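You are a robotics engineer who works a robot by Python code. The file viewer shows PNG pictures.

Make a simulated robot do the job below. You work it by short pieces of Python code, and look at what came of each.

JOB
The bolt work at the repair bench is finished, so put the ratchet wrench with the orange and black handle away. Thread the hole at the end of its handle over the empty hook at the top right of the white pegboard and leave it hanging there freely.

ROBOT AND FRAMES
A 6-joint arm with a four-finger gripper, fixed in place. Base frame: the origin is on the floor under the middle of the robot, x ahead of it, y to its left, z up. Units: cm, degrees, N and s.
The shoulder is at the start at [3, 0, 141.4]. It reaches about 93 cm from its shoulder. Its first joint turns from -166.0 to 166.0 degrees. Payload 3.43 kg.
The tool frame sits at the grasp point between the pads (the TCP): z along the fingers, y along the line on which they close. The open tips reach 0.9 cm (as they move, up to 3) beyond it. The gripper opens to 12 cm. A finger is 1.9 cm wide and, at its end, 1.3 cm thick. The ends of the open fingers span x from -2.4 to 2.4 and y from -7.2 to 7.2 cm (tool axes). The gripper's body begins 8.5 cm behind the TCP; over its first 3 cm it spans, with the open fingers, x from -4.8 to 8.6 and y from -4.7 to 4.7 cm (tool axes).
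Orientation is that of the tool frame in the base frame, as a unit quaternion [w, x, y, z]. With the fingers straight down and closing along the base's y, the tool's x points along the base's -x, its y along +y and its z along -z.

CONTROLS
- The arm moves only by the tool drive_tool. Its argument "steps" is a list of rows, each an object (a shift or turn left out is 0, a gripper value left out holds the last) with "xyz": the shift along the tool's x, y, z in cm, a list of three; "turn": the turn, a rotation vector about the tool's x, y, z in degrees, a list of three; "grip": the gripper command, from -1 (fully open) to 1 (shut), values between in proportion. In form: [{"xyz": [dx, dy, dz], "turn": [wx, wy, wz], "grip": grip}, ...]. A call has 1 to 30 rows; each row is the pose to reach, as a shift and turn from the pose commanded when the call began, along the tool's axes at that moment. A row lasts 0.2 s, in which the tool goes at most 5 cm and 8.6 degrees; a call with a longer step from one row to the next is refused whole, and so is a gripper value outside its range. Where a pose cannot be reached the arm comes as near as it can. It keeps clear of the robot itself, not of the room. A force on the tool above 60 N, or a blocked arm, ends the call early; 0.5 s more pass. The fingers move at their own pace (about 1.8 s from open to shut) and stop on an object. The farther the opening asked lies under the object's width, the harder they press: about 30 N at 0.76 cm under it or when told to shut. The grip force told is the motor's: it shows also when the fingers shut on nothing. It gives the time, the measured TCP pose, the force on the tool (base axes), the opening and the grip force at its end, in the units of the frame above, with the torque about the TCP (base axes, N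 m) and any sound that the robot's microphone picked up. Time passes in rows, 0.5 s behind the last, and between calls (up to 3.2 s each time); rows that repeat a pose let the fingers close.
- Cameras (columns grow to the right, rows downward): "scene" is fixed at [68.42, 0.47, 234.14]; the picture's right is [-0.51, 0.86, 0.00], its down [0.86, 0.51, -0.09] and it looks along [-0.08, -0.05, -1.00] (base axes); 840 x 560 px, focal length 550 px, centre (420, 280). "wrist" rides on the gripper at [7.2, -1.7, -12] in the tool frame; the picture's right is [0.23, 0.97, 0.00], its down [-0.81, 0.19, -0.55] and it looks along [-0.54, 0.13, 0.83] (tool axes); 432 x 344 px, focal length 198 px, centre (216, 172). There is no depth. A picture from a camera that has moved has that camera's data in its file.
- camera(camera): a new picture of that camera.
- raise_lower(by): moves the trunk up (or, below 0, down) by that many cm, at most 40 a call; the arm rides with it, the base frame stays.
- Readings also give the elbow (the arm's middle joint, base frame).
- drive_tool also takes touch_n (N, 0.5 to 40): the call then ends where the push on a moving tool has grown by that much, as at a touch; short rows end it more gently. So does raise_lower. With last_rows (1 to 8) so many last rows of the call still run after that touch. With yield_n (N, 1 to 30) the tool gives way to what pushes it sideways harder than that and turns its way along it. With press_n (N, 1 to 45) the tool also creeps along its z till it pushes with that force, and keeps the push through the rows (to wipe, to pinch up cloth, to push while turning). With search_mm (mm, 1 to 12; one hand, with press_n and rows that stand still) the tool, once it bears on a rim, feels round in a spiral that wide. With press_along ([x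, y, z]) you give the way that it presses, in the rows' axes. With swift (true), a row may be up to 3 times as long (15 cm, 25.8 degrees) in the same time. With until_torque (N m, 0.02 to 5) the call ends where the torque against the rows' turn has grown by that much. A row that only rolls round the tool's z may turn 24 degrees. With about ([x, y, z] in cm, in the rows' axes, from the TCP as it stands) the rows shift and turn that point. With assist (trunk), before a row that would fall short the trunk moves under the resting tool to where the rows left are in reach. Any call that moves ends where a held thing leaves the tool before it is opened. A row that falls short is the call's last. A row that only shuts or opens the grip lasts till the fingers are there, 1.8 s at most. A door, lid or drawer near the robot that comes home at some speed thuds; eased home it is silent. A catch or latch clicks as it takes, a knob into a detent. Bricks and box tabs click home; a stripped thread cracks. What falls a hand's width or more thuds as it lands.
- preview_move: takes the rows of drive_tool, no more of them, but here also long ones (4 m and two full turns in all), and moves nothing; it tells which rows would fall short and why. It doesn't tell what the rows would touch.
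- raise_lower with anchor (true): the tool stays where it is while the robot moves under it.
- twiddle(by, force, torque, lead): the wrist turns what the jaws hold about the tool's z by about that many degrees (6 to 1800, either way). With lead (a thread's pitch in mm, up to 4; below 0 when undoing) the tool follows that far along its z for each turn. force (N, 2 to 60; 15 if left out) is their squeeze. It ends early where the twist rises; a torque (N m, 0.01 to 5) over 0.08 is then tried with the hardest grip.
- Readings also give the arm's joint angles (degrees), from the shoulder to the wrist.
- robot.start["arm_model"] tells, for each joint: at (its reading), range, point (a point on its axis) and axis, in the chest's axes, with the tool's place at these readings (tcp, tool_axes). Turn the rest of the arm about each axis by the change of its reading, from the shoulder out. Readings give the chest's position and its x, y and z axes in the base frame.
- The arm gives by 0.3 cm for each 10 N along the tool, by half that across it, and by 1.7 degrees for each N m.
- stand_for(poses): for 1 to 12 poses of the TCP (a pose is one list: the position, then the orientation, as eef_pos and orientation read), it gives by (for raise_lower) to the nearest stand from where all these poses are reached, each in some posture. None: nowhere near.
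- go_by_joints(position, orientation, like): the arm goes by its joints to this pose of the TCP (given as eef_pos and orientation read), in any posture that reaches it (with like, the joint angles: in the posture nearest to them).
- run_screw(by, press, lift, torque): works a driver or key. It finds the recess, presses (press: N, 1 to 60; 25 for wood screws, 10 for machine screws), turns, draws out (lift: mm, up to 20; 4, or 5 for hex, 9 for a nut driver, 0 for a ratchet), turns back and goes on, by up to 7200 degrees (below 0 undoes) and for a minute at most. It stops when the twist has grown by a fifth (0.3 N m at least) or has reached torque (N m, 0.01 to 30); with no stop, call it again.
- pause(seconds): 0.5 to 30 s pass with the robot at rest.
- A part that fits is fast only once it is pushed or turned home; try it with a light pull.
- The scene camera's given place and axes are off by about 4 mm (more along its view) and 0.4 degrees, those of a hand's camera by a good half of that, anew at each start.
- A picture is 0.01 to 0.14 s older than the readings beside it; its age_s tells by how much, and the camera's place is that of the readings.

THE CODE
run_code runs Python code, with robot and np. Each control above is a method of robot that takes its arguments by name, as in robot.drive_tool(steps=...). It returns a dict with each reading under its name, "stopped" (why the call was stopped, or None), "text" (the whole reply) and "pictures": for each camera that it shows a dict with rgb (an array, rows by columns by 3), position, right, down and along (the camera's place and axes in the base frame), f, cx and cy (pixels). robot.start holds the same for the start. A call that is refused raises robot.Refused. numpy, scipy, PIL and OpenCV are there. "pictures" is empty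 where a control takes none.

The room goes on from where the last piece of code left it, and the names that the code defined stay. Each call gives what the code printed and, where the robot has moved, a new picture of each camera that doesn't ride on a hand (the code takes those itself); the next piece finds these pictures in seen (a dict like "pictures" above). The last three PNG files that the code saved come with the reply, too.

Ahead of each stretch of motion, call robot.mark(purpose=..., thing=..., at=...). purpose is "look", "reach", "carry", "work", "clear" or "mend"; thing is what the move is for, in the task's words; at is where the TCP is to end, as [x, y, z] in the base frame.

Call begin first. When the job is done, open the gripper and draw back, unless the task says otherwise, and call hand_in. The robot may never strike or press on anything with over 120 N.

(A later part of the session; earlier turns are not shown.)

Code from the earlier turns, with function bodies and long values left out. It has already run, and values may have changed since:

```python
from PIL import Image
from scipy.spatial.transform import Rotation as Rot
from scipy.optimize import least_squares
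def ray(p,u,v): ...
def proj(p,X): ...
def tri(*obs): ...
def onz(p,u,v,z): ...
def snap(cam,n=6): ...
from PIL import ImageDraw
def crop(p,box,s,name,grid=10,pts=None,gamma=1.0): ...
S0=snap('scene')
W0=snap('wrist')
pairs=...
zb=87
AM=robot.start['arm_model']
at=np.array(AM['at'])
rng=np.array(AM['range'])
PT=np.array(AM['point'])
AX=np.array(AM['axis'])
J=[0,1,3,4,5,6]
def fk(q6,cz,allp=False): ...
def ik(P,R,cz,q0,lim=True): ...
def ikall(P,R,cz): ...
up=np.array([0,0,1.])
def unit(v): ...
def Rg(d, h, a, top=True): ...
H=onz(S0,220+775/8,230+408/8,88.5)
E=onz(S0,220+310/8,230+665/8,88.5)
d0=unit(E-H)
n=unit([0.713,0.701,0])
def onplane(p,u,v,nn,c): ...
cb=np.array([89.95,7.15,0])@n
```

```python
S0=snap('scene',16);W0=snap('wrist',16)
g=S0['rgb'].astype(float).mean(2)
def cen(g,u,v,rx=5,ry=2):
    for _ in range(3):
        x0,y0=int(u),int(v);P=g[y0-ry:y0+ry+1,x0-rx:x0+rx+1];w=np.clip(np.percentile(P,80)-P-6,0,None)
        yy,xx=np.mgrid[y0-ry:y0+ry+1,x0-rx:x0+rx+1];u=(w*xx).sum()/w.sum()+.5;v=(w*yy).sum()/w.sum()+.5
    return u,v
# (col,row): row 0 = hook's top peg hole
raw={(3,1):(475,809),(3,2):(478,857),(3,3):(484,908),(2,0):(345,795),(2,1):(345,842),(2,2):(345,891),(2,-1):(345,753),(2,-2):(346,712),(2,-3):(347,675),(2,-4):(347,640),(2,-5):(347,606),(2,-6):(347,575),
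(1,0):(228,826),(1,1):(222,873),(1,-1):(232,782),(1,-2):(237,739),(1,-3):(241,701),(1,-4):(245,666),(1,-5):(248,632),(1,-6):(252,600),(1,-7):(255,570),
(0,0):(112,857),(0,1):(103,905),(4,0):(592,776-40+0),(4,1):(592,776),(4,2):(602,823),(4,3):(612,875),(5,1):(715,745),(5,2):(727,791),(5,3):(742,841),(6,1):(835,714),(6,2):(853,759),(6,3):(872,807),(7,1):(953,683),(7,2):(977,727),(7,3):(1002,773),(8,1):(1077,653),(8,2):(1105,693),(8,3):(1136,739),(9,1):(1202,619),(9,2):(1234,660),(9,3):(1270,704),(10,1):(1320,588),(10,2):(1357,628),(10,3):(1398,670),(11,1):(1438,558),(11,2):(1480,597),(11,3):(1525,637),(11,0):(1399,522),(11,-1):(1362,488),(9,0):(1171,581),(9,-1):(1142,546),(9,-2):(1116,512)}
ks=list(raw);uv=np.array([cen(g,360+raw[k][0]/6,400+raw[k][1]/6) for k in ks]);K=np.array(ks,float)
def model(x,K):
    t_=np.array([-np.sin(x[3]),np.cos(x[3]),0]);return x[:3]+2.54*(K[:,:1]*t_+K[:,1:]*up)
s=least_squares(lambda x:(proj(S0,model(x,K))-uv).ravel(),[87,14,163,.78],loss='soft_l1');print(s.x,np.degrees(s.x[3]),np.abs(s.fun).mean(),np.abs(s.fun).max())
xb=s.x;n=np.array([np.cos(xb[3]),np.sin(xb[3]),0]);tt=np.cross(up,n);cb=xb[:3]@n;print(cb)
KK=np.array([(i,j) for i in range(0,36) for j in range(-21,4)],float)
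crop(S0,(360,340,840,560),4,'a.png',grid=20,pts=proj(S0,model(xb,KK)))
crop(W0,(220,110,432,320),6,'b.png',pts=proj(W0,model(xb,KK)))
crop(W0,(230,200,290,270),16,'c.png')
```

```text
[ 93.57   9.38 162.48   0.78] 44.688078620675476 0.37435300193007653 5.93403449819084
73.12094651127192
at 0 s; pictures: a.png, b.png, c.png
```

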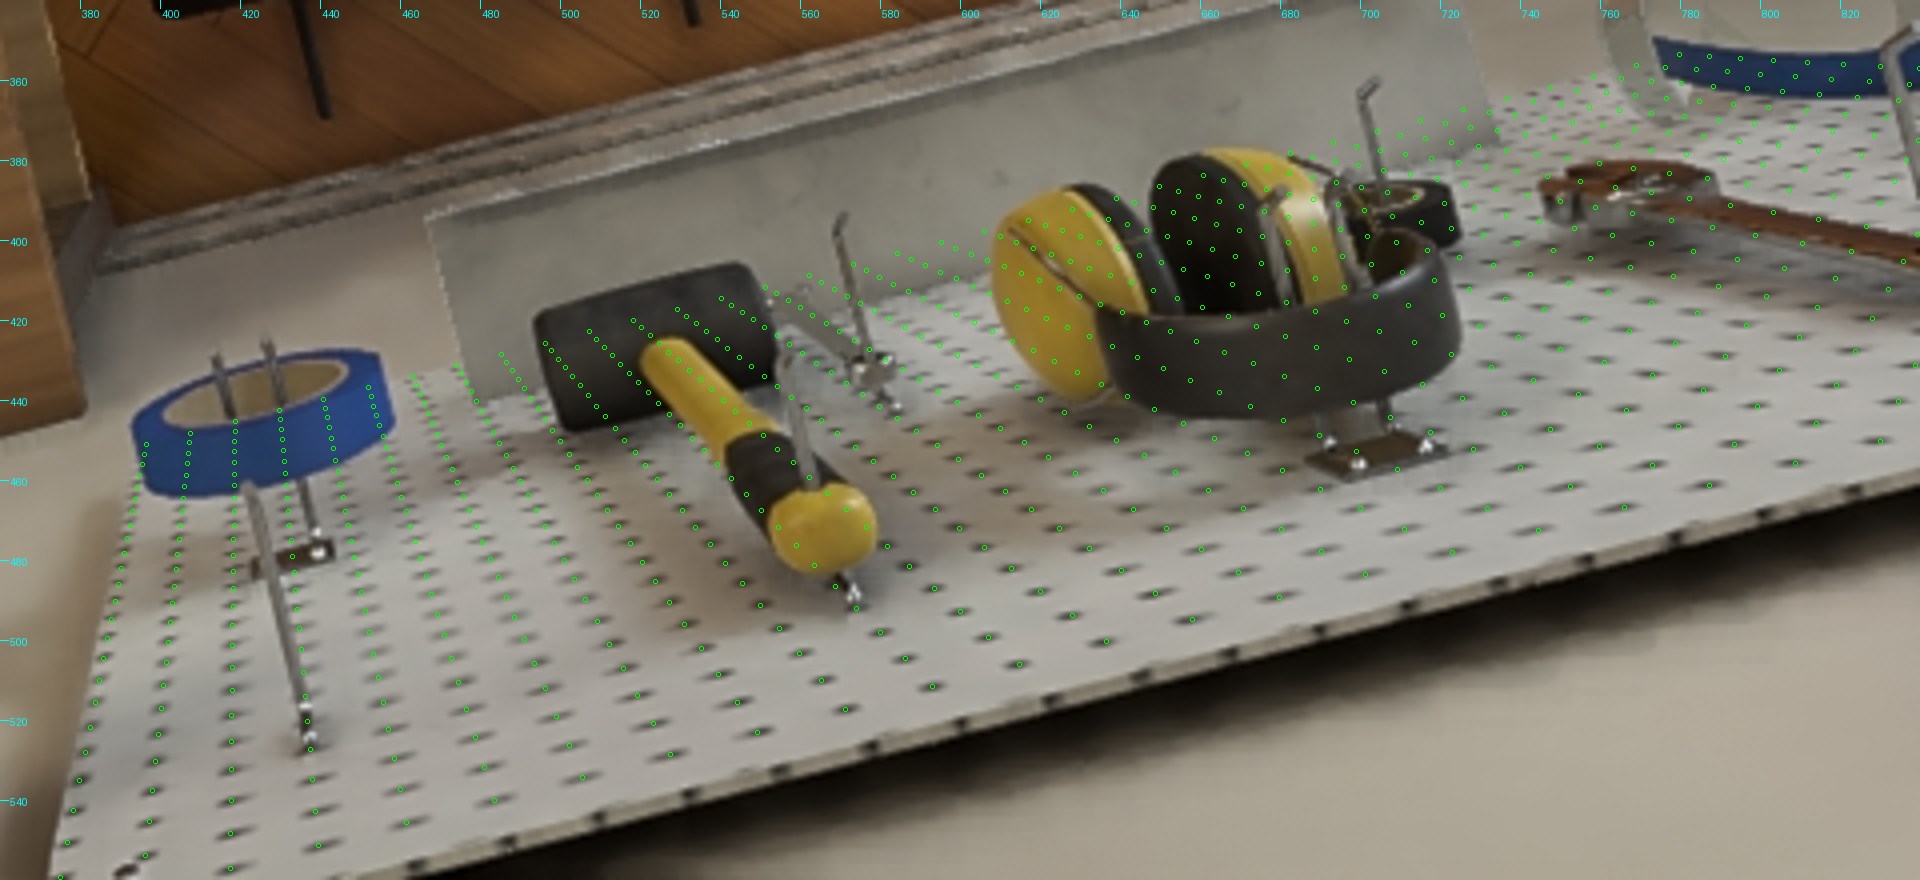

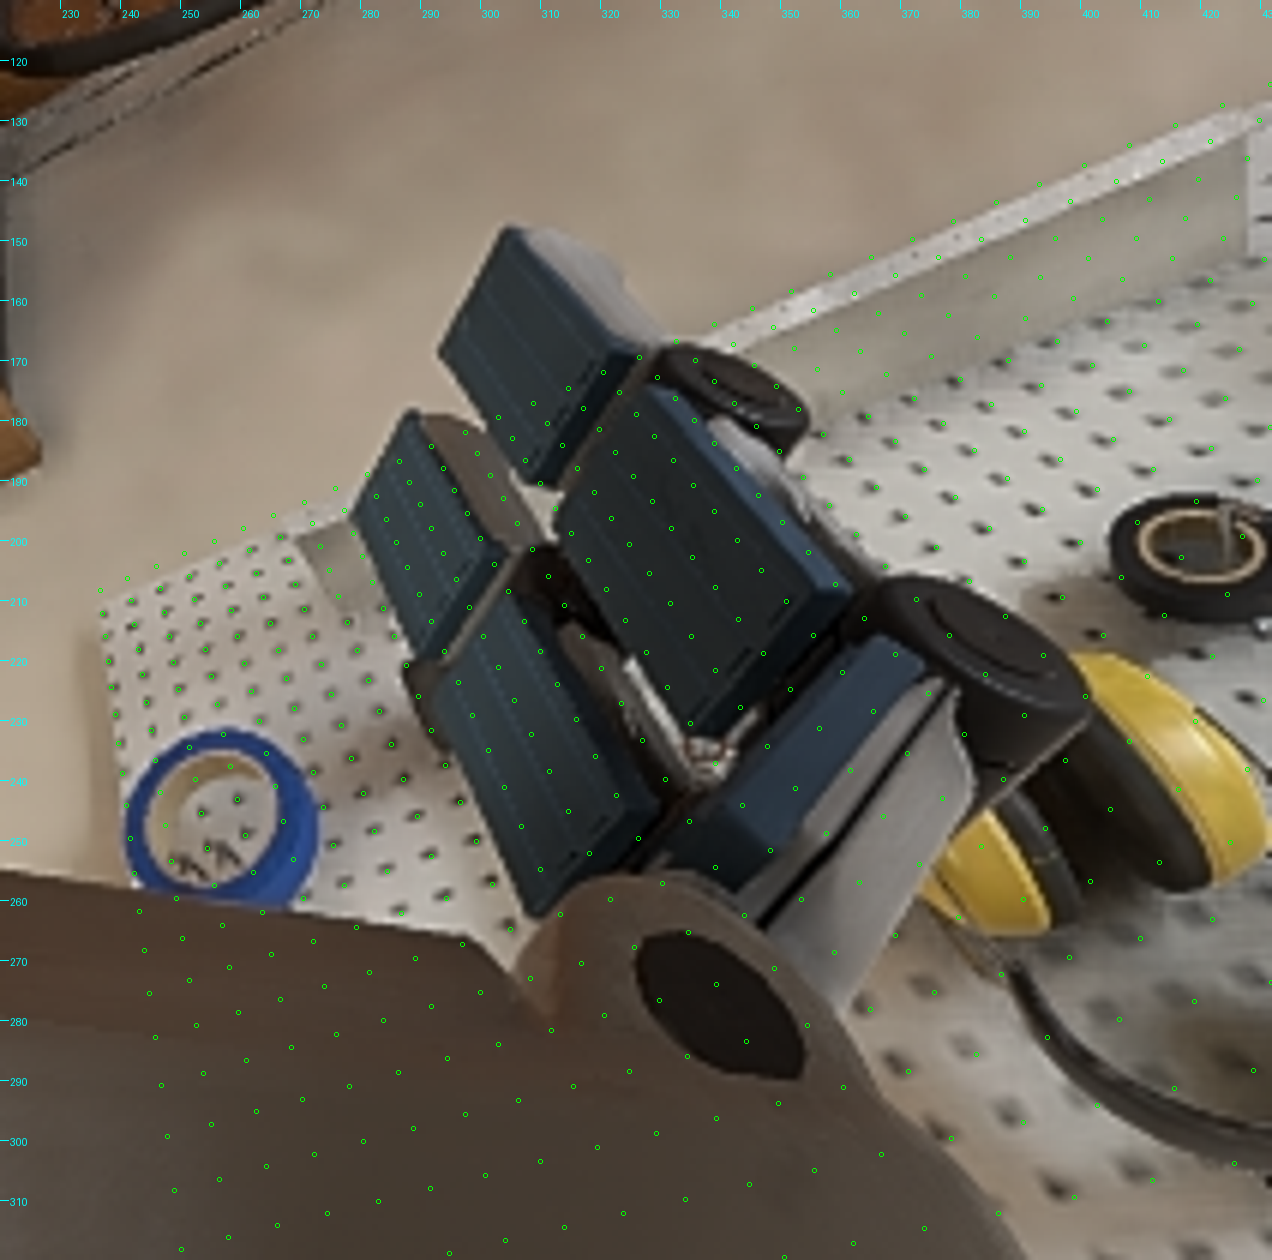

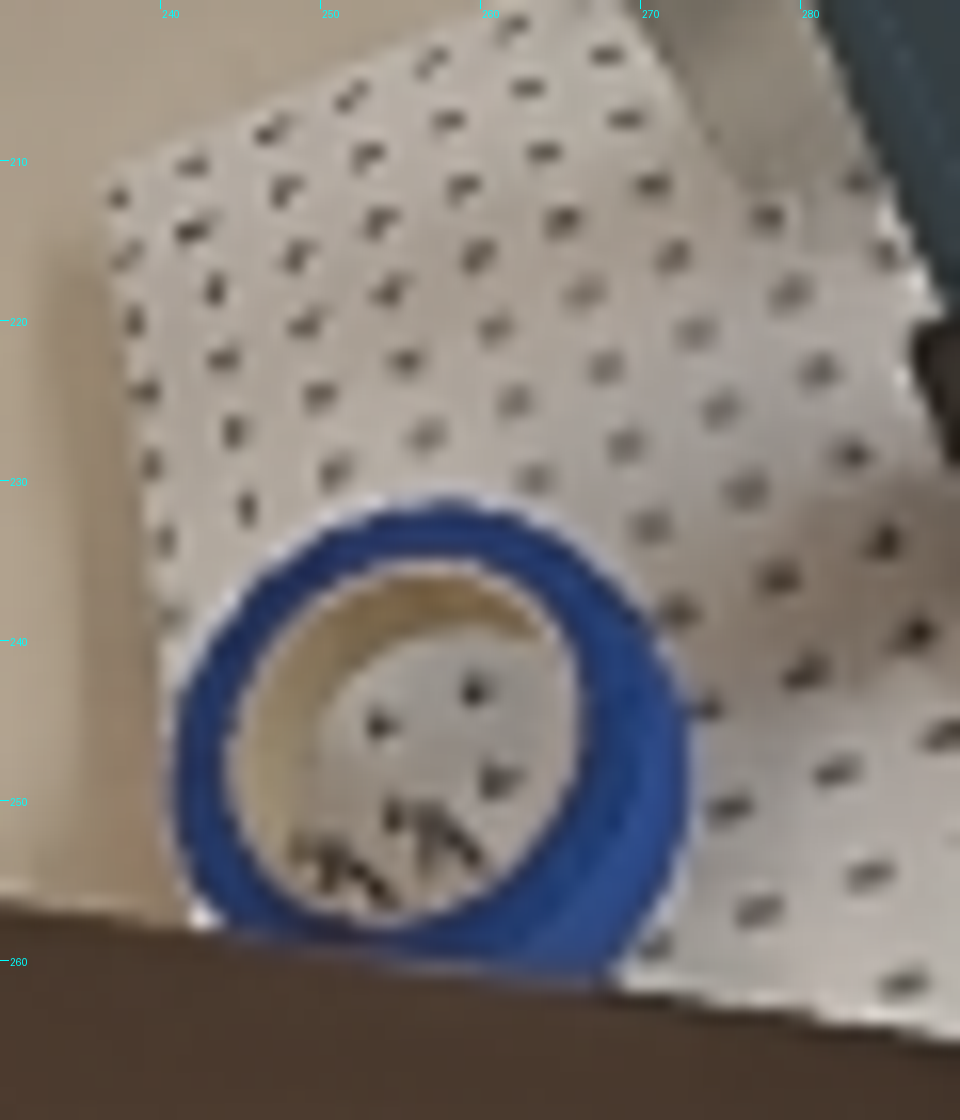

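```python
B=np.c_[n,tt,up]
def wl(X): return np.array(X)@B
tH=wl(model(xb,np.array([[3.,0]]))[0])[1];print('tH',tH)
print('hook root',wl(onplane(S0,436.3,516.5,n,cb-0.3)),wl(onplane(S0,437.3,524,n,cb-0.3)))
for z in(160,161,162): print('tip',wl(onz(S0,421.5,460.3,z)))
print('tape hook tips',[ (wl(tri((S0,*a),(W0,*b))[0])) for a,b in(((414,428.5),(248.7,253)),((426.7,425),(254.5,251)))])
print('tape hook root',wl(onplane(S0,439,472.8,n,cb-0.4)),wl(onplane(S0,439.5,478,n,cb-0.4)))
print('tape front centre',wl(tri((S0,424,438.3),(W0,255.2,246.3))[0]))
print('mallet hook',wl(onplane(S0,573.2,488.3,n,cb-0.3)))
tM=wl(model(xb,np.array([[10.,0]]))[0])[1]
for uv_ in((557,424.5),(556,430),(563,461),(569.3,483)): print(wl(onplane(S0,*uv_,tt,tM)))
# wheel
def wheel(c,r,w=0): 
    th=np.radians(np.arange(0,360,3));return c+w*n+r*(np.cos(th)[:,None]*tt+np.sin(th)[:,None]*up)
WC=np.array([95.9,-49.2,126.]);WR=31.6
pts=np.r_[wheel(WC,WR,1.1),wheel(WC,WR,-1.1)]
crop(S0,(0,190,400,480),3,'a.png',grid=20,pts=proj(S0,pts))
crop(W0,(0,100,200,320),4,'b.png',pts=proj(W0,pts))
crop(S0,(530,350,730,500),8,'c.png')
```

```text
tH -51.51214974374874
hook root [ 72.82 -51.5  159.31] [ 72.82 -51.45 162.18]
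tip [ 65.23 -51.61 160.  ]
tip [ 65.01 -51.56 161.  ]
tip [ 64.79 -51.51 162.  ]
tape hook tips [array([ 64.05, -52.77, 140.88]), array([ 63.98, -50.64, 140.96])]
tape hook root [ 72.72 -50.36 138.22] [ 72.72 -50.39 141.54]
tape front centre [ 66.76 -51.41 137.27]
mallet hook [ 72.82 -33.62 161.93]
[ 64.42 -33.73 162.98]
[ 65.41 -33.73 161.41]
[ 69.62 -33.73 160.6 ]
[ 72.4  -33.73 160.9 ]
at 0 s; pictures: a.png, b.png, c.png
```

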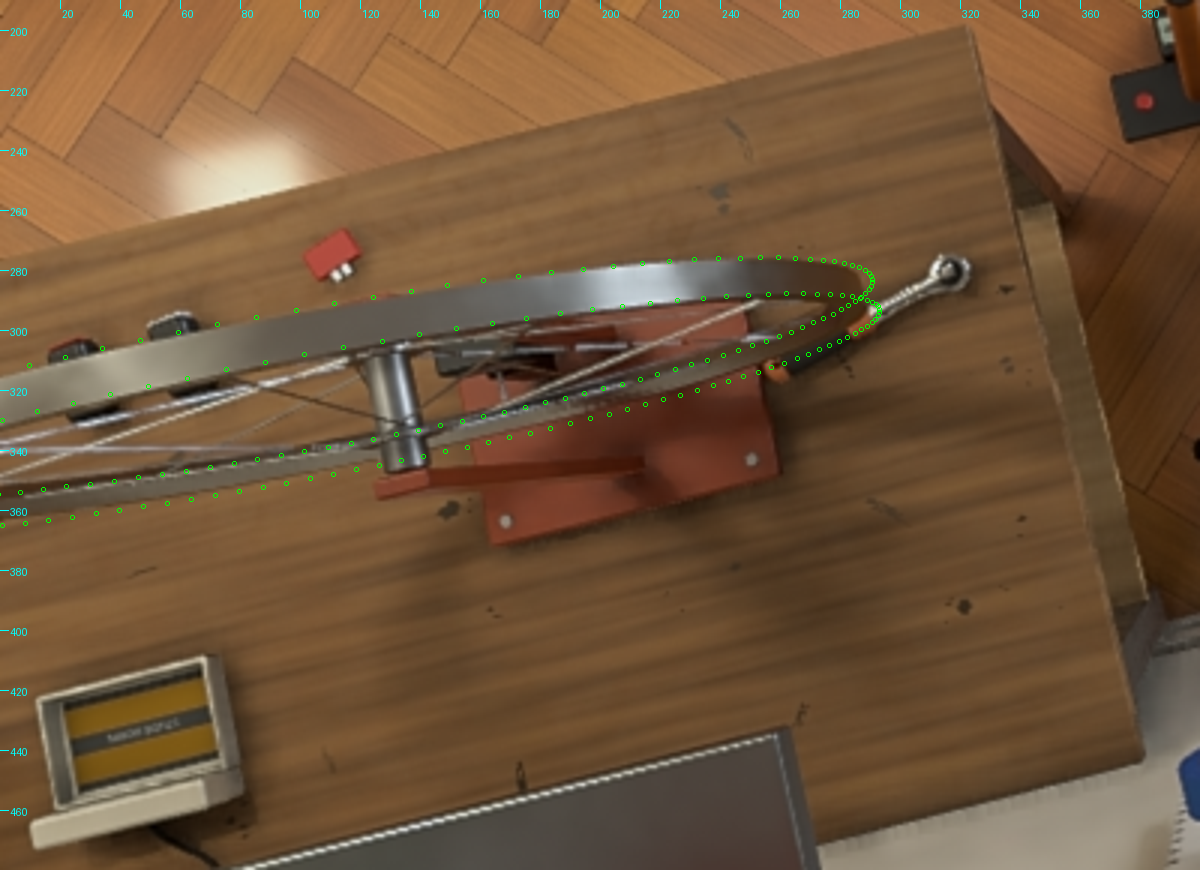

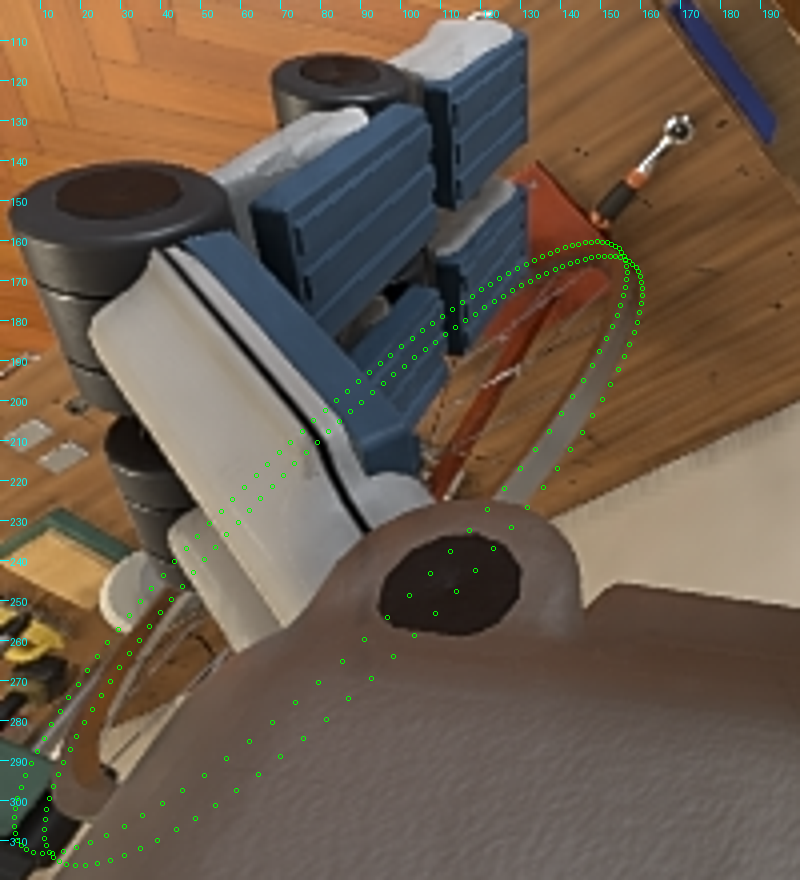

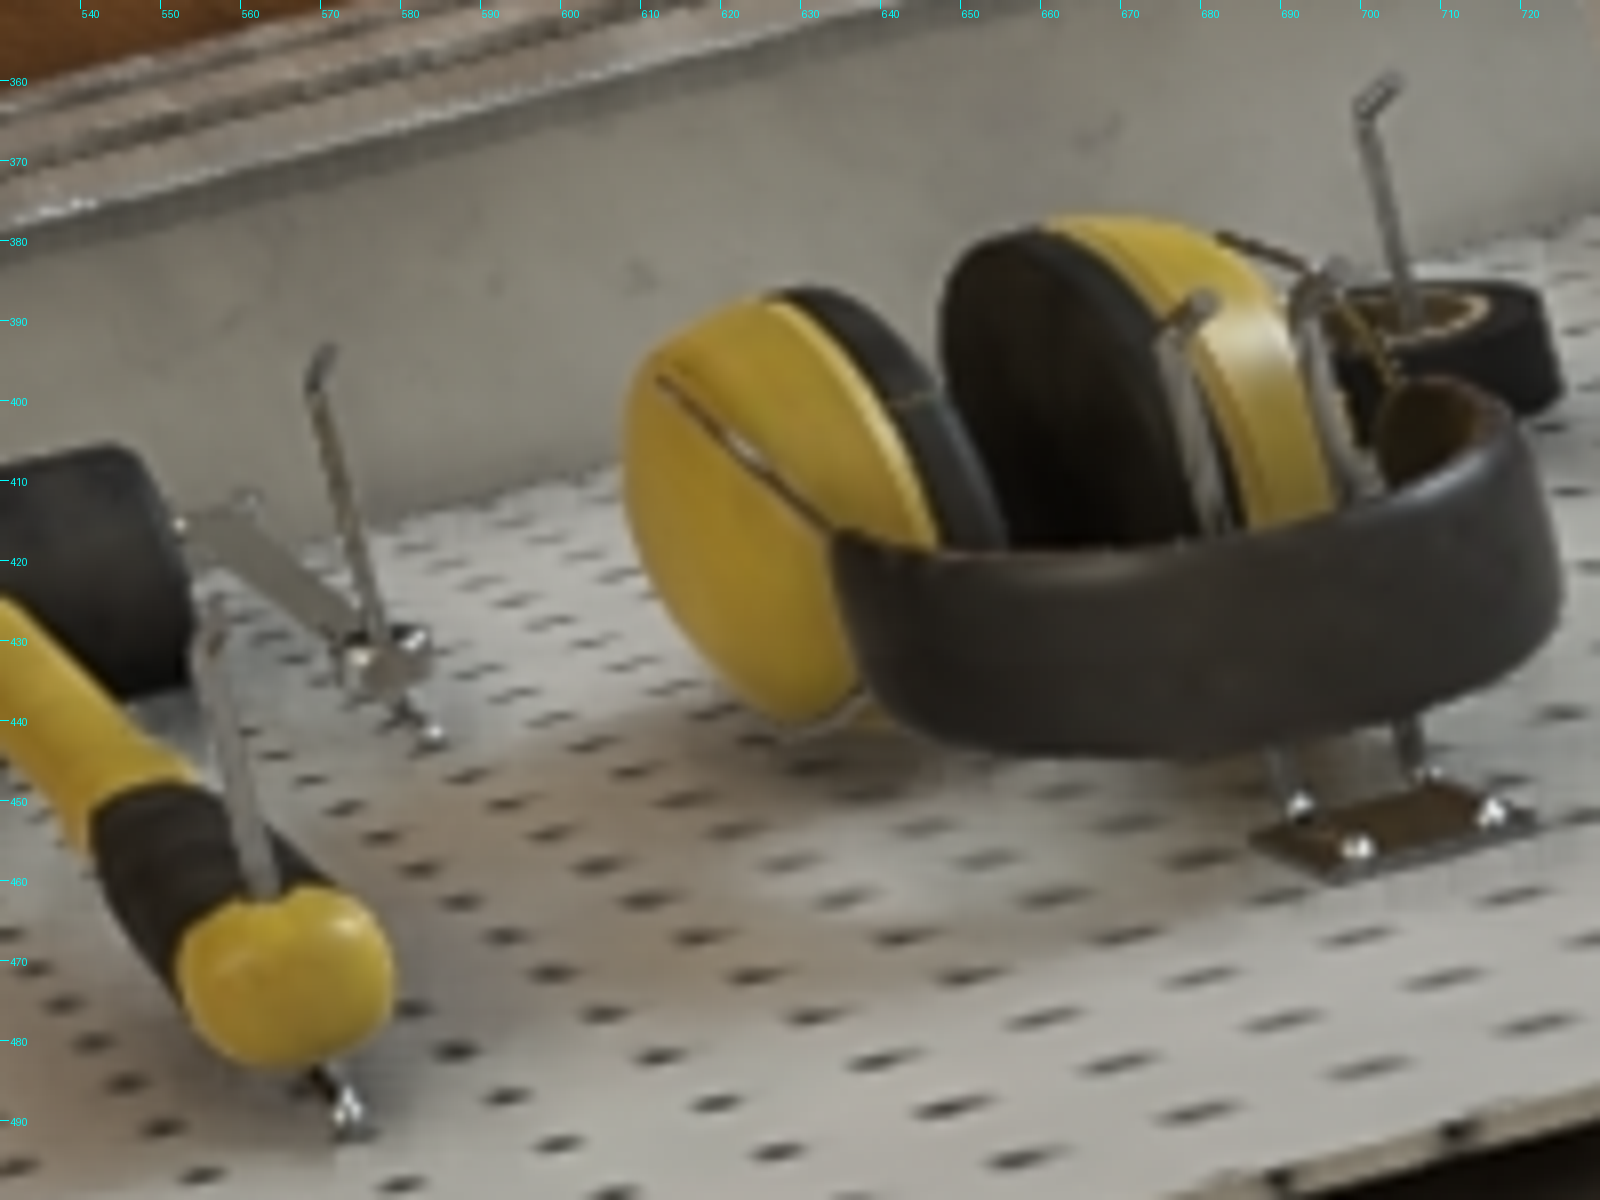

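```python
# silhouette points of the rim's outer edges: (picture,u,v,side)
obs=[(S0,0,319,-1),(S0,60,306,-1),(S0,140,288.3,-1),(S0,200,279.2,-1),(S0,250,276.3,-1),(S0,280,278.5,-1),(S0,286.5,283,-1),(S0,288.5,291,1),(S0,270,305,1),(S0,220,320.5,1),(S0,160,335.5,1),(S0,80,351.5,1),(S0,0,361.5,1),
(W0,158.7,170,1),(W0,156,185,1),(W0,147.5,202,1),(W0,132.5,224.5,1),(W0,146,163.3,-1),(W0,133,167.5,-1),(W0,13,296,-1),(W0,20,303.5,1),(W0,124.5,223.5,-1)]
def wres(x):
    th=np.radians(np.arange(0,360,.1));r=[]
    t2=Rot.from_rotvec(up*x[4]).apply(tt);n2=np.cross(t2,up)
    for p,u,v,sd in obs:
        P=x[:3]+sd*1.15*n2+x[3]*(np.cos(th)[:,None]*t2+np.sin(th)[:,None]*up)
        r.append(np.linalg.norm(proj(p,P)-[u,v],axis=1).min())
    return r
s=least_squares(wres,[95.7,-49.4,127,31,0],diff_step=None,x_scale=[1,1,1,1,.02]);print(s.x,np.round(s.fun,1))
WC=s.x[:3];WR=s.x[3]
RIM=np.r_[wheel(WC,WR,1.2),wheel(WC,WR,-1.2)]
def boxd(Q,lo,hi): return np.linalg.norm(np.maximum(0,np.maximum(np.array(lo)-Q,Q-np.array(hi))),axis=1).min()
def clear(P,R,OB):
    Q=(OB-P)@R
    return np.array([boxd(Q,[-2.6,-6,-8.5],[2.6,6,3]),boxd(Q,[-4.8,-4.7,-11.5],[8.6,4.7,-8.5]),np.linalg.norm(Q-[7.2,-1.7,-12],axis=1).min(),boxd(Q,[-5.5,-5.5,-28],[5.5,5.5,-11.5])])
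zb=87.3
def grasp_pose(s_,a,H=H,d=d0,zb=zb,gap=.2):
    R=Rg(d,-up,a,True);C=H+s_*d;C=np.array([C[0],C[1],zb+gap]);return C-R@np.array([-2.4,0,3.]),R
for s_ in(5,6.3,9):
    for a in(35,40,45,50):
        P,R=grasp_pose(s_,a);print(s_,a,P,clear(P,R,RIM),[ (lambda r:(r[0].round(),round(r[1],1)))(ik(P,R,cz,[23,75,45,-15,20,-160])) for cz in(112,120)])
crop(S0,(360,0,560,120),8,'a.png')
crop(S0,(245,265,335,325),16,'b.png',gamma=.7)
```

```text
[ 94.63 -47.93 126.68  29.15   0.  ] [1.7 3.6 0.9 0.4 0.1 0.1 0.2 1.2 1.5 1.9 1.4 0.6 1.  1.1 0.7 0.8 0.3 0.2
 0.2 0.3 1.7 0.5]
5 35 [ 75.28 -32.66  91.33] [9.36 3.09 4.44 6.04] [(array([  23.,   68.,   47.,   -8.,   31., -168.]), np.float64(0.0)), (array([  23.,   76.,   44.,   -9.,   25., -166.]), np.float64(0.0))]
5 40 [ 74.99 -32.5   91.34] [10.34  4.27  5.74  7.39] [(array([  23.,   64.,   57.,  -14.,   19., -162.]), np.float64(0.0)), (array([  23.,   73.,   54.,  -19.,   14., -156.]), np.float64(0.0))]
5 45 [ 74.7  -32.33  91.32] [11.27  5.34  7.13  8.71] [(array([  23.,   62.,   65.,  -31.,   10., -144.]), np.float64(0.0)), (array([  23.,   71.,   61.,  -59.,    6., -116.]), np.float64(0.0))]
5 50 [ 74.42 -32.16  91.27] [11.92  6.45  8.55 10.11] [(array([  22.,   61.,   71., -102.,    6.,  -73.]), np.float64(0.0)), (array([  22.,   70.,   67., -139.,    9.,  -36.]), np.float64(0.0))]
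6.3 35 [ 76.41 -33.31  91.33] [8.44 2.07 3.5  4.97] [(array([  23.,   72.,   39.,   -7.,   35., -169.]), np.float64(0.0)), (array([  23.,   80.,   35.,   -8.,   30., -168.]), np.float64(0.0))]
6.3 40 [ 76.12 -33.14  91.34] [9.37 3.28 4.71 6.39] [(array([  23.,   67.,   51.,  -12.,   23., -164.]), np.float64(0.0)), (array([  23.,   76.,   47.,  -15.,   18., -160.]), np.float64(0.0))]
6.3 45 [ 75.83 -32.98  91.32] [10.35  4.39  6.08  7.69] [(array([  23.,   64.,   60.,  -24.,   12., -151.]), np.float64(0.0)), (array([  23.,   73.,   56.,  -40.,    8., -136.]), np.float64(0.0))]
6.3 50 [ 75.54 -32.81  91.27] [11.09  5.46  7.54  9.04] [(array([ 23.,  63.,  66., -78.,   6., -98.]), np.float64(0.0)), (array([  23.,   72.,   62., -124.,    7.,  -51.]), np.float64(0.0))]
9 35 [ 78.75 -34.66  91.33] [6.59 0.28 1.71 2.76] [(array([  24.,   84.,   12.,   -5.,   48., -171.]), np.float64(0.7)), (array([  24.,   91.,   12.,   -6.,   41., -171.]), np.float64(1.1))]
9 40 [ 78.46 -34.49  91.34] [7.48 1.27 2.73 4.31] [(array([  23.,   75.,   34.,   -8.,   32., -168.]), np.float64(0.0)), (array([  23.,   86.,   26.,   -9.,   29., -167.]), np.float64(0.0))]
9 45 [ 78.17 -34.33  91.32] [8.45 2.44 4.03 5.61] [(array([  23.,   70.,   47.,  -15.,   19., -161.]), np.float64(0.0)), (array([  23.,   80.,   41.,  -19.,   15., -156.]), np.float64(0.0))]
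9 50 [ 77.88 -34.16  91.27] [9.35 3.51 5.41 6.95] [(array([  23.,   68.,   55.,  -37.,    9., -139.]), np.float64(0.0)), (array([  23.,   77.,   50.,  -62.,    6., -113.]), np.float64(0.0))]
at 0 s; pictures: a.png, b.png
```

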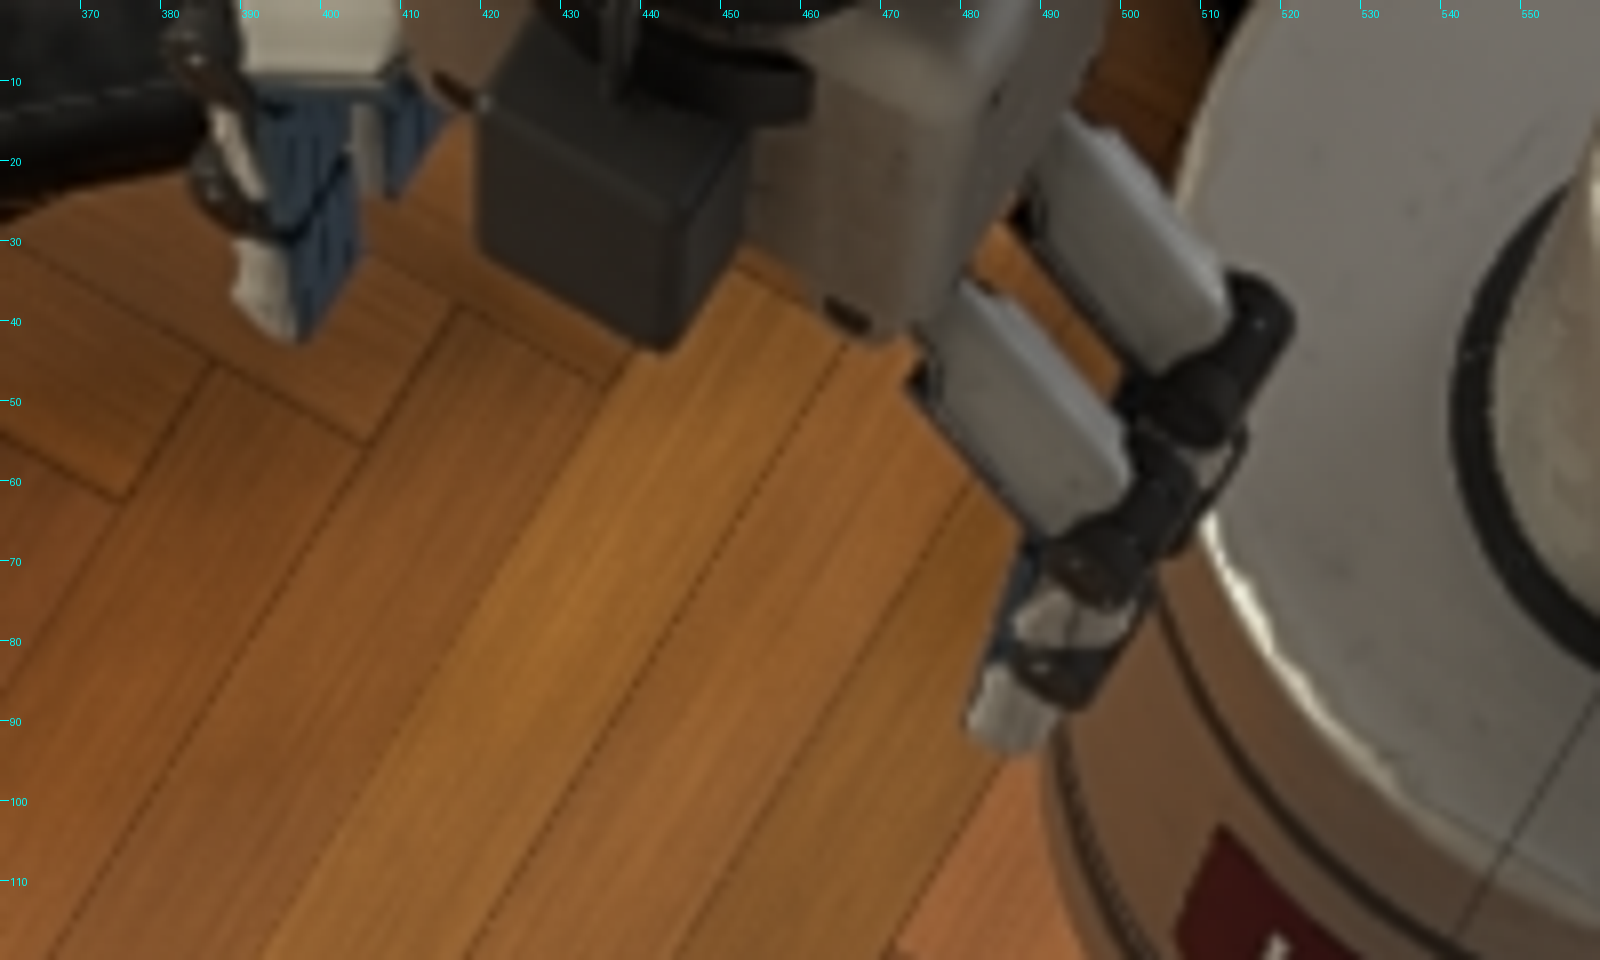

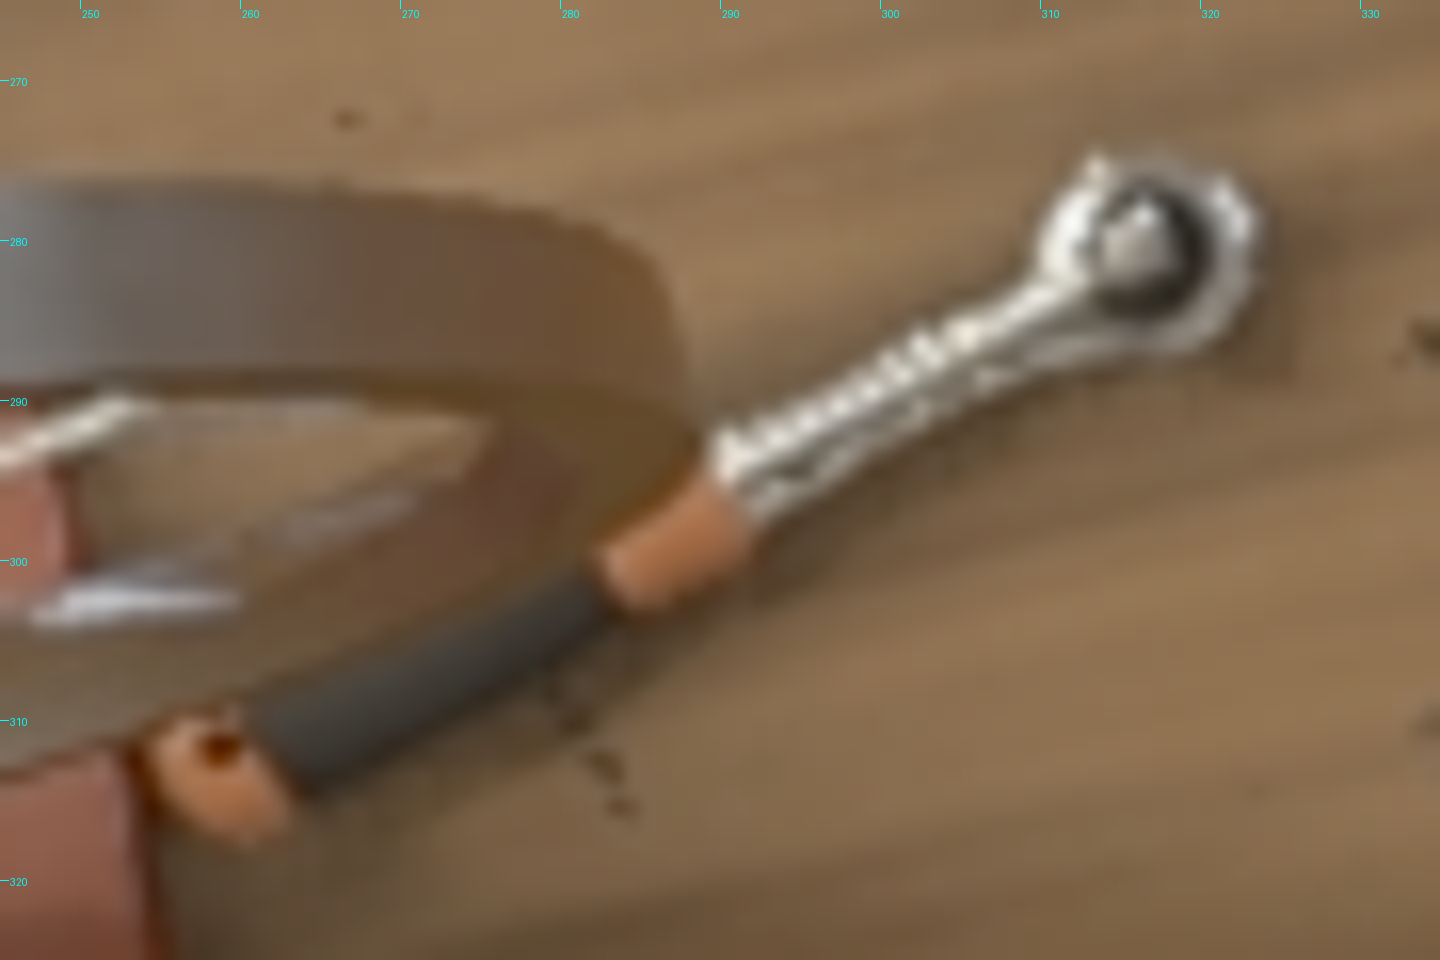

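```python
def q2R(q): return Rot.from_quat([q[1],q[2],q[3],q[0]]).as_matrix()
def R2q(R): q=Rot.from_matrix(R).as_quat();return [q[3],q[0],q[1],q[2]]
ST={}
def upd(r):
    ST.update(P=np.array(r['eef_pos']),R=q2R(r['orientation']),q=np.array(r['joint angles'])[J],cz=r['chest position'][2],r=r);return r
upd(robot.start)
def rows(poses,grip=None,base=None):
    P0,R0=base if base is not None else (ST['P'],ST['R']);out=[]
    for i,(P,R) in enumerate(poses):
        o={'xyz':(R0.T@(P-P0)).tolist(),'turn':np.degrees(Rot.from_matrix(R0.T@R).as_rotvec()).tolist()}
        if grip is not None: o['grip']=float(grip[i] if hasattr(grip,'__len__') else grip)
        out.append(o)
    return out
def steps(poses,base=None):
    ps=[base or (ST['P'],ST['R'])]+list(poses)
    return np.array([(np.linalg.norm(b[0]-a[0]),np.degrees(Rot.from_matrix(a[1].T@b[1]).magnitude())) for a,b in zip(ps,ps[1:])])
def ease(N,k=.25):
    u=(np.arange(N)+.5)/N;v=np.minimum(1,np.minimum(u,1-u)/k);v=np.sin(v*np.pi/2);return np.cumsum(v)/v.sum()
cz=141.42-26
Pg,Rgp=grasp_pose(6,44);qg,e=ik(Pg,Rgp,cz,[23,70,55,-20,12,-150]);print(qg,e,clear(Pg,Rgp,RIM))
Pp=Pg-6*d0+7*up;Rp=Rg(d0,-up,33);qp,e=ik(Pp,Rp,cz,qg);print(Pp,qp,e,clear(Pp,Rp,RIM))
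path=[fk(ST['q']+(qp-ST['q'])*u,cz) for u in ease(27)]
print(steps(path,fk(ST['q'],cz)).max(0))
for P,R in path[::2]: print(P,clear(P,R,RIM))
print(robot.stand_for(poses=[list(Pg)+R2q(Rgp),list(Pp)+R2q(Rp)])['text'])
```

```text
[  22.83   67.74   58.33  -26.22   11.29 -149.06] 4.365798289427151e-14 [10.37  4.41  6.04  7.65]
[ 70.43 -29.86  98.33] [  22.56   53.94   67.98   -9.37   25.6  -165.3 ] 4.149708217060934e-14 [9.31 3.38 5.19 6.75]
[2.93 7.14]
[ 37.01 -14.21 141.45] [35.49 36.79 49.58 37.02]
[ 39.08 -15.24 140.04] [32.53 34.15 46.82 34.39]
[ 42.65 -17.04 137.41] [27.47 29.7  41.92 29.97]
[ 46.79 -19.16 134.  ] [21.81 24.74 36.04 25.08]
[ 50.73 -21.2  130.33] [16.76 20.34 30.27 20.78]
[ 54.37 -23.07 126.5 ] [12.59 16.72 24.88 17.27]
[ 57.69 -24.76 122.54] [ 9.51 13.74 19.97 14.22]
[ 60.7  -26.25 118.46] [ 7.11 10.69 15.65 10.99]
[ 63.38 -27.5  114.3 ] [ 4.97  7.82 11.96  7.9 ]
[ 65.73 -28.5  110.09] [4.14 5.25 8.86 5.19]
[ 67.73 -29.24 105.85] [5.3  2.71 6.34 3.98]
[ 69.25 -29.67 101.98] [7.37 1.54 4.92 5.05]
[ 70.14 -29.83  99.29] [8.82 2.93 4.89 6.29]
[ 70.43 -29.86  98.33] [9.31 3.38 5.19 6.75]
by: -20.0
at 0 s; pictures: scene
```

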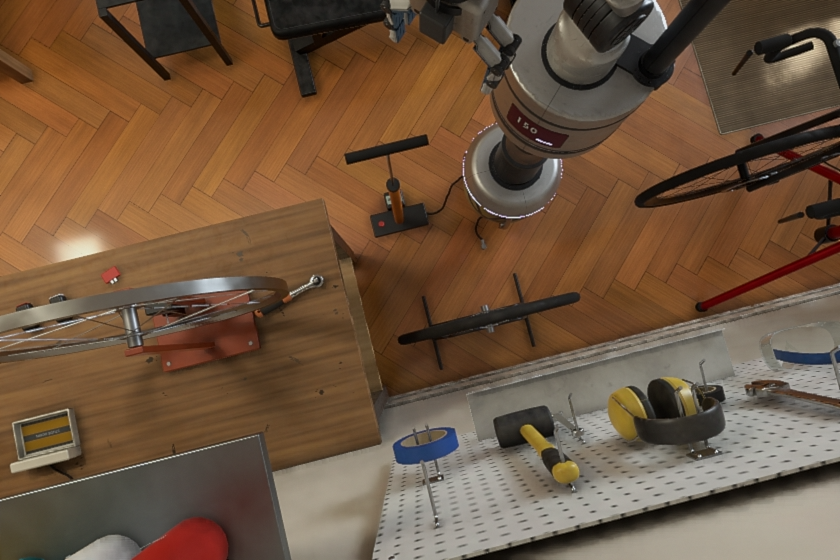

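```python
Pp=Pg-11*d0+6*up;Rp=Rg(d0,-up,28);qp,e=ik(Pp,Rp,cz,qg);print(Pp,qp,e,clear(Pp,Rp,RIM))
P0,_=fk(ST['q'],cz);Pc=Pp-7*d0+13*up
def bez(pts,u):
    pts=[np.array(p,float) for p in pts]
    while len(pts)>1: pts=[a+(b-a)*u for a,b in zip(pts,pts[1:])]
    return pts[0]
path=[(bez([P0,Pc,Pp],u),fk(ST['q']+(qp-ST['q'])*u,cz)[1]) for u in ease(26)]
print(steps(path,fk(ST['q'],cz)).max(0));q=ST['q']
for P,R in path[1::2]:
    q,e=ik(P,R,cz,q);print(P,clear(P,R,RIM),q.round(),round(e,2))
```

```text
[ 66.1  -27.37  97.33] [  22.15   48.78   78.27   -8.56   25.42 -165.34] 2.5260088132737303e-14 [13.46  7.47  9.01 10.66]
[3.32 7.37]
[ 37.77 -14.51 140.24] [34.29 35.59 48.35 35.79] [ 23.   7.  62.  -0. 110. -26.] 0.0
[ 40.54 -15.68 136.49] [30.1  31.58 44.05 31.7 ] [ 22.   9.  67.  -1. 102. -34.] 0.0
[ 44.22 -17.25 131.44] [24.89 26.66 38.31 26.7 ] [ 22.  11.  73.  -2.  91. -46.] 0.0
[ 47.88 -18.83 126.31] [20.32 22.44 32.58 22.43] [ 22.  15.  77.  -2.  80. -59.] 0.0
[ 51.25 -20.3  121.5 ] [16.93 19.37 27.36 19.38] [ 21.  20.  80.  -3.  71. -72.] 0.0
[ 54.31 -21.66 117.02] [14.81 17.19 22.67 17.14] [ 21.  24.  81.  -5.  62. -85.] 0.0
[ 57.07 -22.91 112.86] [12.64 14.57 18.55 14.38] [ 21.  29.  81.  -6.  55. -98.] 0.0
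[ 59.52 -24.04 109.02] [10.94 11.53 15.   11.37] [  21.   34.   81.   -7.   48. -111.] 0.0
[ 61.67 -25.07 105.51] [10.45  8.45 12.11  9.38] [  21.   38.   80.   -8.   42. -125.] 0.0
[ 63.51 -25.98 102.32] [11.08  6.48 10.03  8.86] [  21.   42.   79.   -8.   36. -139.] 0.0
[ 64.96 -26.73  99.64] [12.38  6.45  8.98  9.58] [  22.   46.   79.   -9.   30. -152.] 0.0
[ 65.82 -27.21  97.91] [13.24  7.23  8.92 10.42] [  22.   48.   78.   -9.   27. -162.] 0.0
[ 66.1  -27.37  97.33] [13.46  7.47  9.01 10.66] [  22.   49.   78.   -9.   25. -165.] 0.0
at 0 s; pictures: none, as the robot has not moved
```

```python
robot.mark(purpose='reach',thing='ratchet wrench',at=Pg.tolist())
r=upd(robot.raise_lower(by=-26));print(r['text'])
gr=[-1+0.7*u for u in ease(26)]
rw=rows(path,gr)
pv=robot.preview_move(steps=rw);print(pv['text'])
```

```text
time_s: 3.7
eef_pos: [36.8, -14.21, 141.63]
orientation: [0.0, 0.0, 1.0, 0.001]
wrist_force: [0.5, 0.3, 0.0]
moment: [-0.01, -0.03, 0.03]
width: 11.97
grip_force: 0.0
joint angles: [22.7, 7.4, 0.0, 59.0, 0.0, 113.6, -22.7]
elbow: [10.47, -3.28, 150.11]
trunk travel left (down, up): [-6.6, 37.4]
chest position: [-0.03, -0.05, 115.46]
chest axes: [[1.0, 0.0, 0.0001], [0.0, 1.0, 0.0], [-0.0001, 0.0, 1.0]]
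every row is in reach
at 4 s; pictures: scene
```

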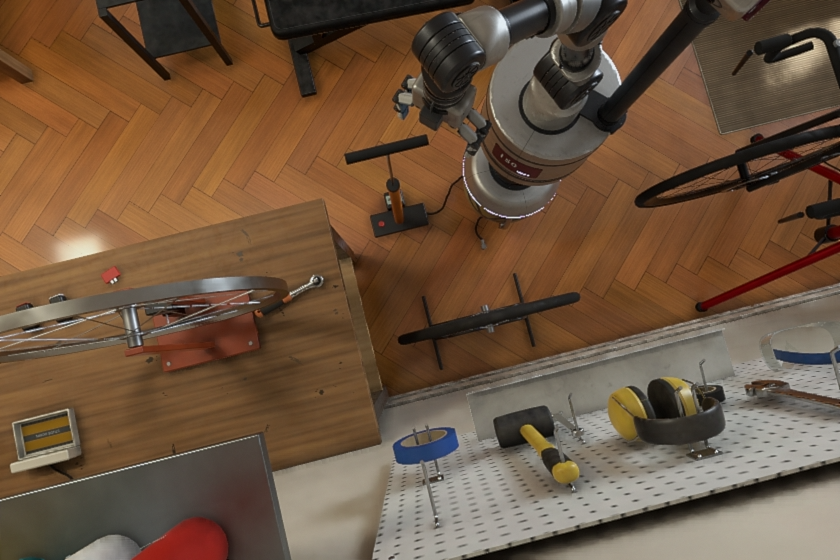

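```python
W1=snap('wrist',10);ST1=dict(ST)
crop(W1,(0,0,432,344),4,'a.png',grid=20,pts=proj(W1,RIM))
```

```text
at 4 s; pictures: a.png
```

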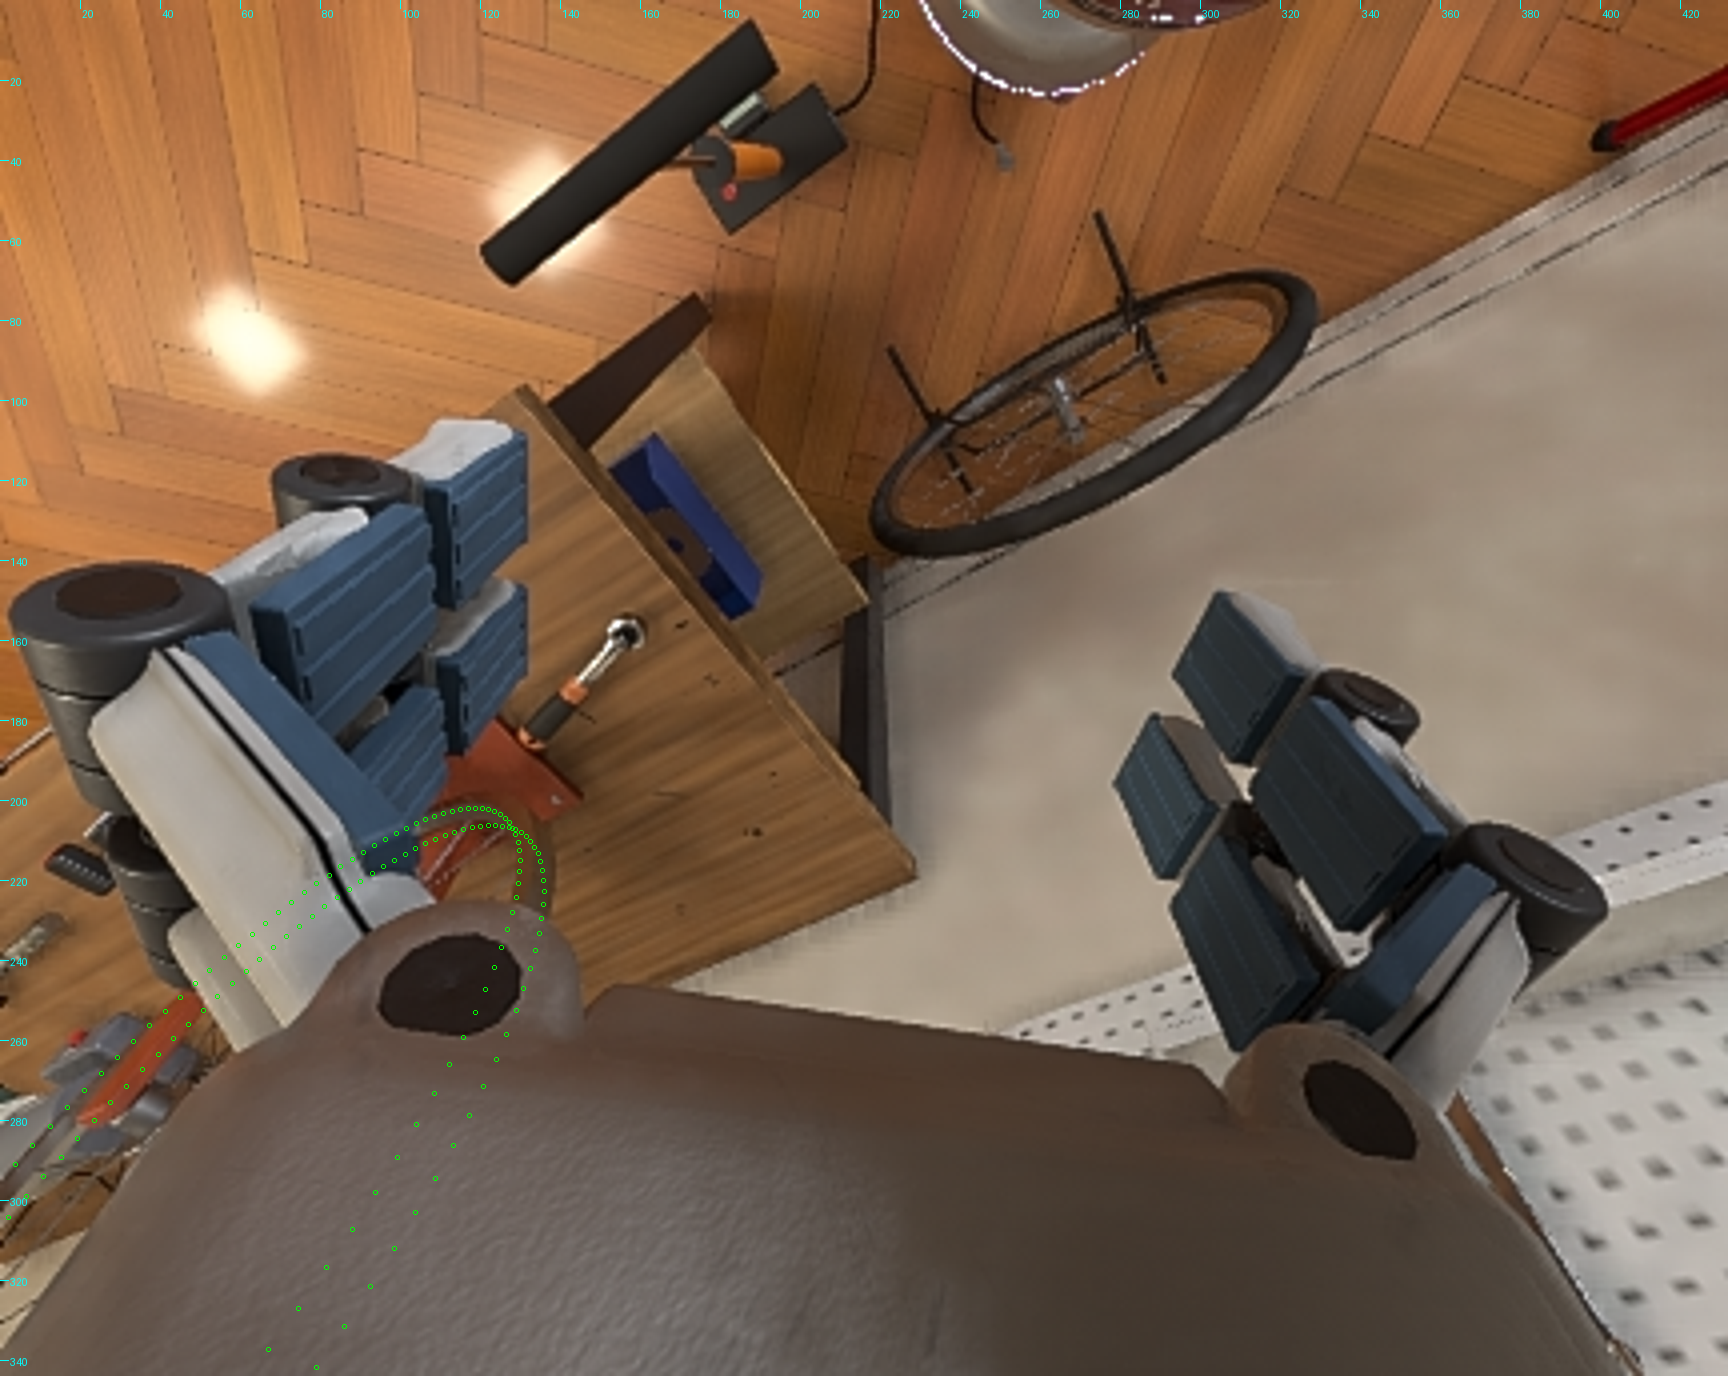

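```python
def go(poses,grip=None,**kw):
    base=ST.get('cmd') or (ST['P'],ST['R'])
    r=upd(robot.drive_tool(steps=rows(poses,grip,base),**kw));print(r['text'])
    ST['cmd']=None
    print('err',ST['P']-poses[-1][0],np.degrees(Rot.from_matrix(ST['R']@poses[-1][1].T).as_rotvec()))
    return r
go(path,gr)
W2=snap('wrist',10);S2=snap('scene',10);ST2=dict(ST)
crop(W2,(0,0,432,344),4,'a.png',grid=20)
crop(S2,(230,190,400,340),7,'b.png',pts=proj(S2,np.array([W2['position'],ST['P']])))
```

```text
time_s: 9.3
eef_pos: [66.16, -27.27, 97.3]
orientation: [0.065, 0.937, -0.251, 0.235]
wrist_force: [-0.5, -0.6, -0.9]
moment: [-0.02, -0.03, -0.02]
width: 7.96
grip_force: 0.1
joint angles: [22.0, 48.6, 0.0, 78.9, -9.5, 24.7, -164.3]
elbow: [30.18, -10.64, 136.2]
joints allow a turn about the tool's z of: [330.0, 0.0]
trunk travel left (down, up): [-6.6, 37.4]
chest position: [-0.03, -0.05, 115.45]
chest axes: [[1.0, 0.0, 0.0001], [0.0, 1.0, 0.0], [-0.0001, 0.0, 1.0]]
err [ 0.06  0.1  -0.03] [-0.3  -0.08 -0.07]
at 9 s; pictures: scene, a.png, b.png
```

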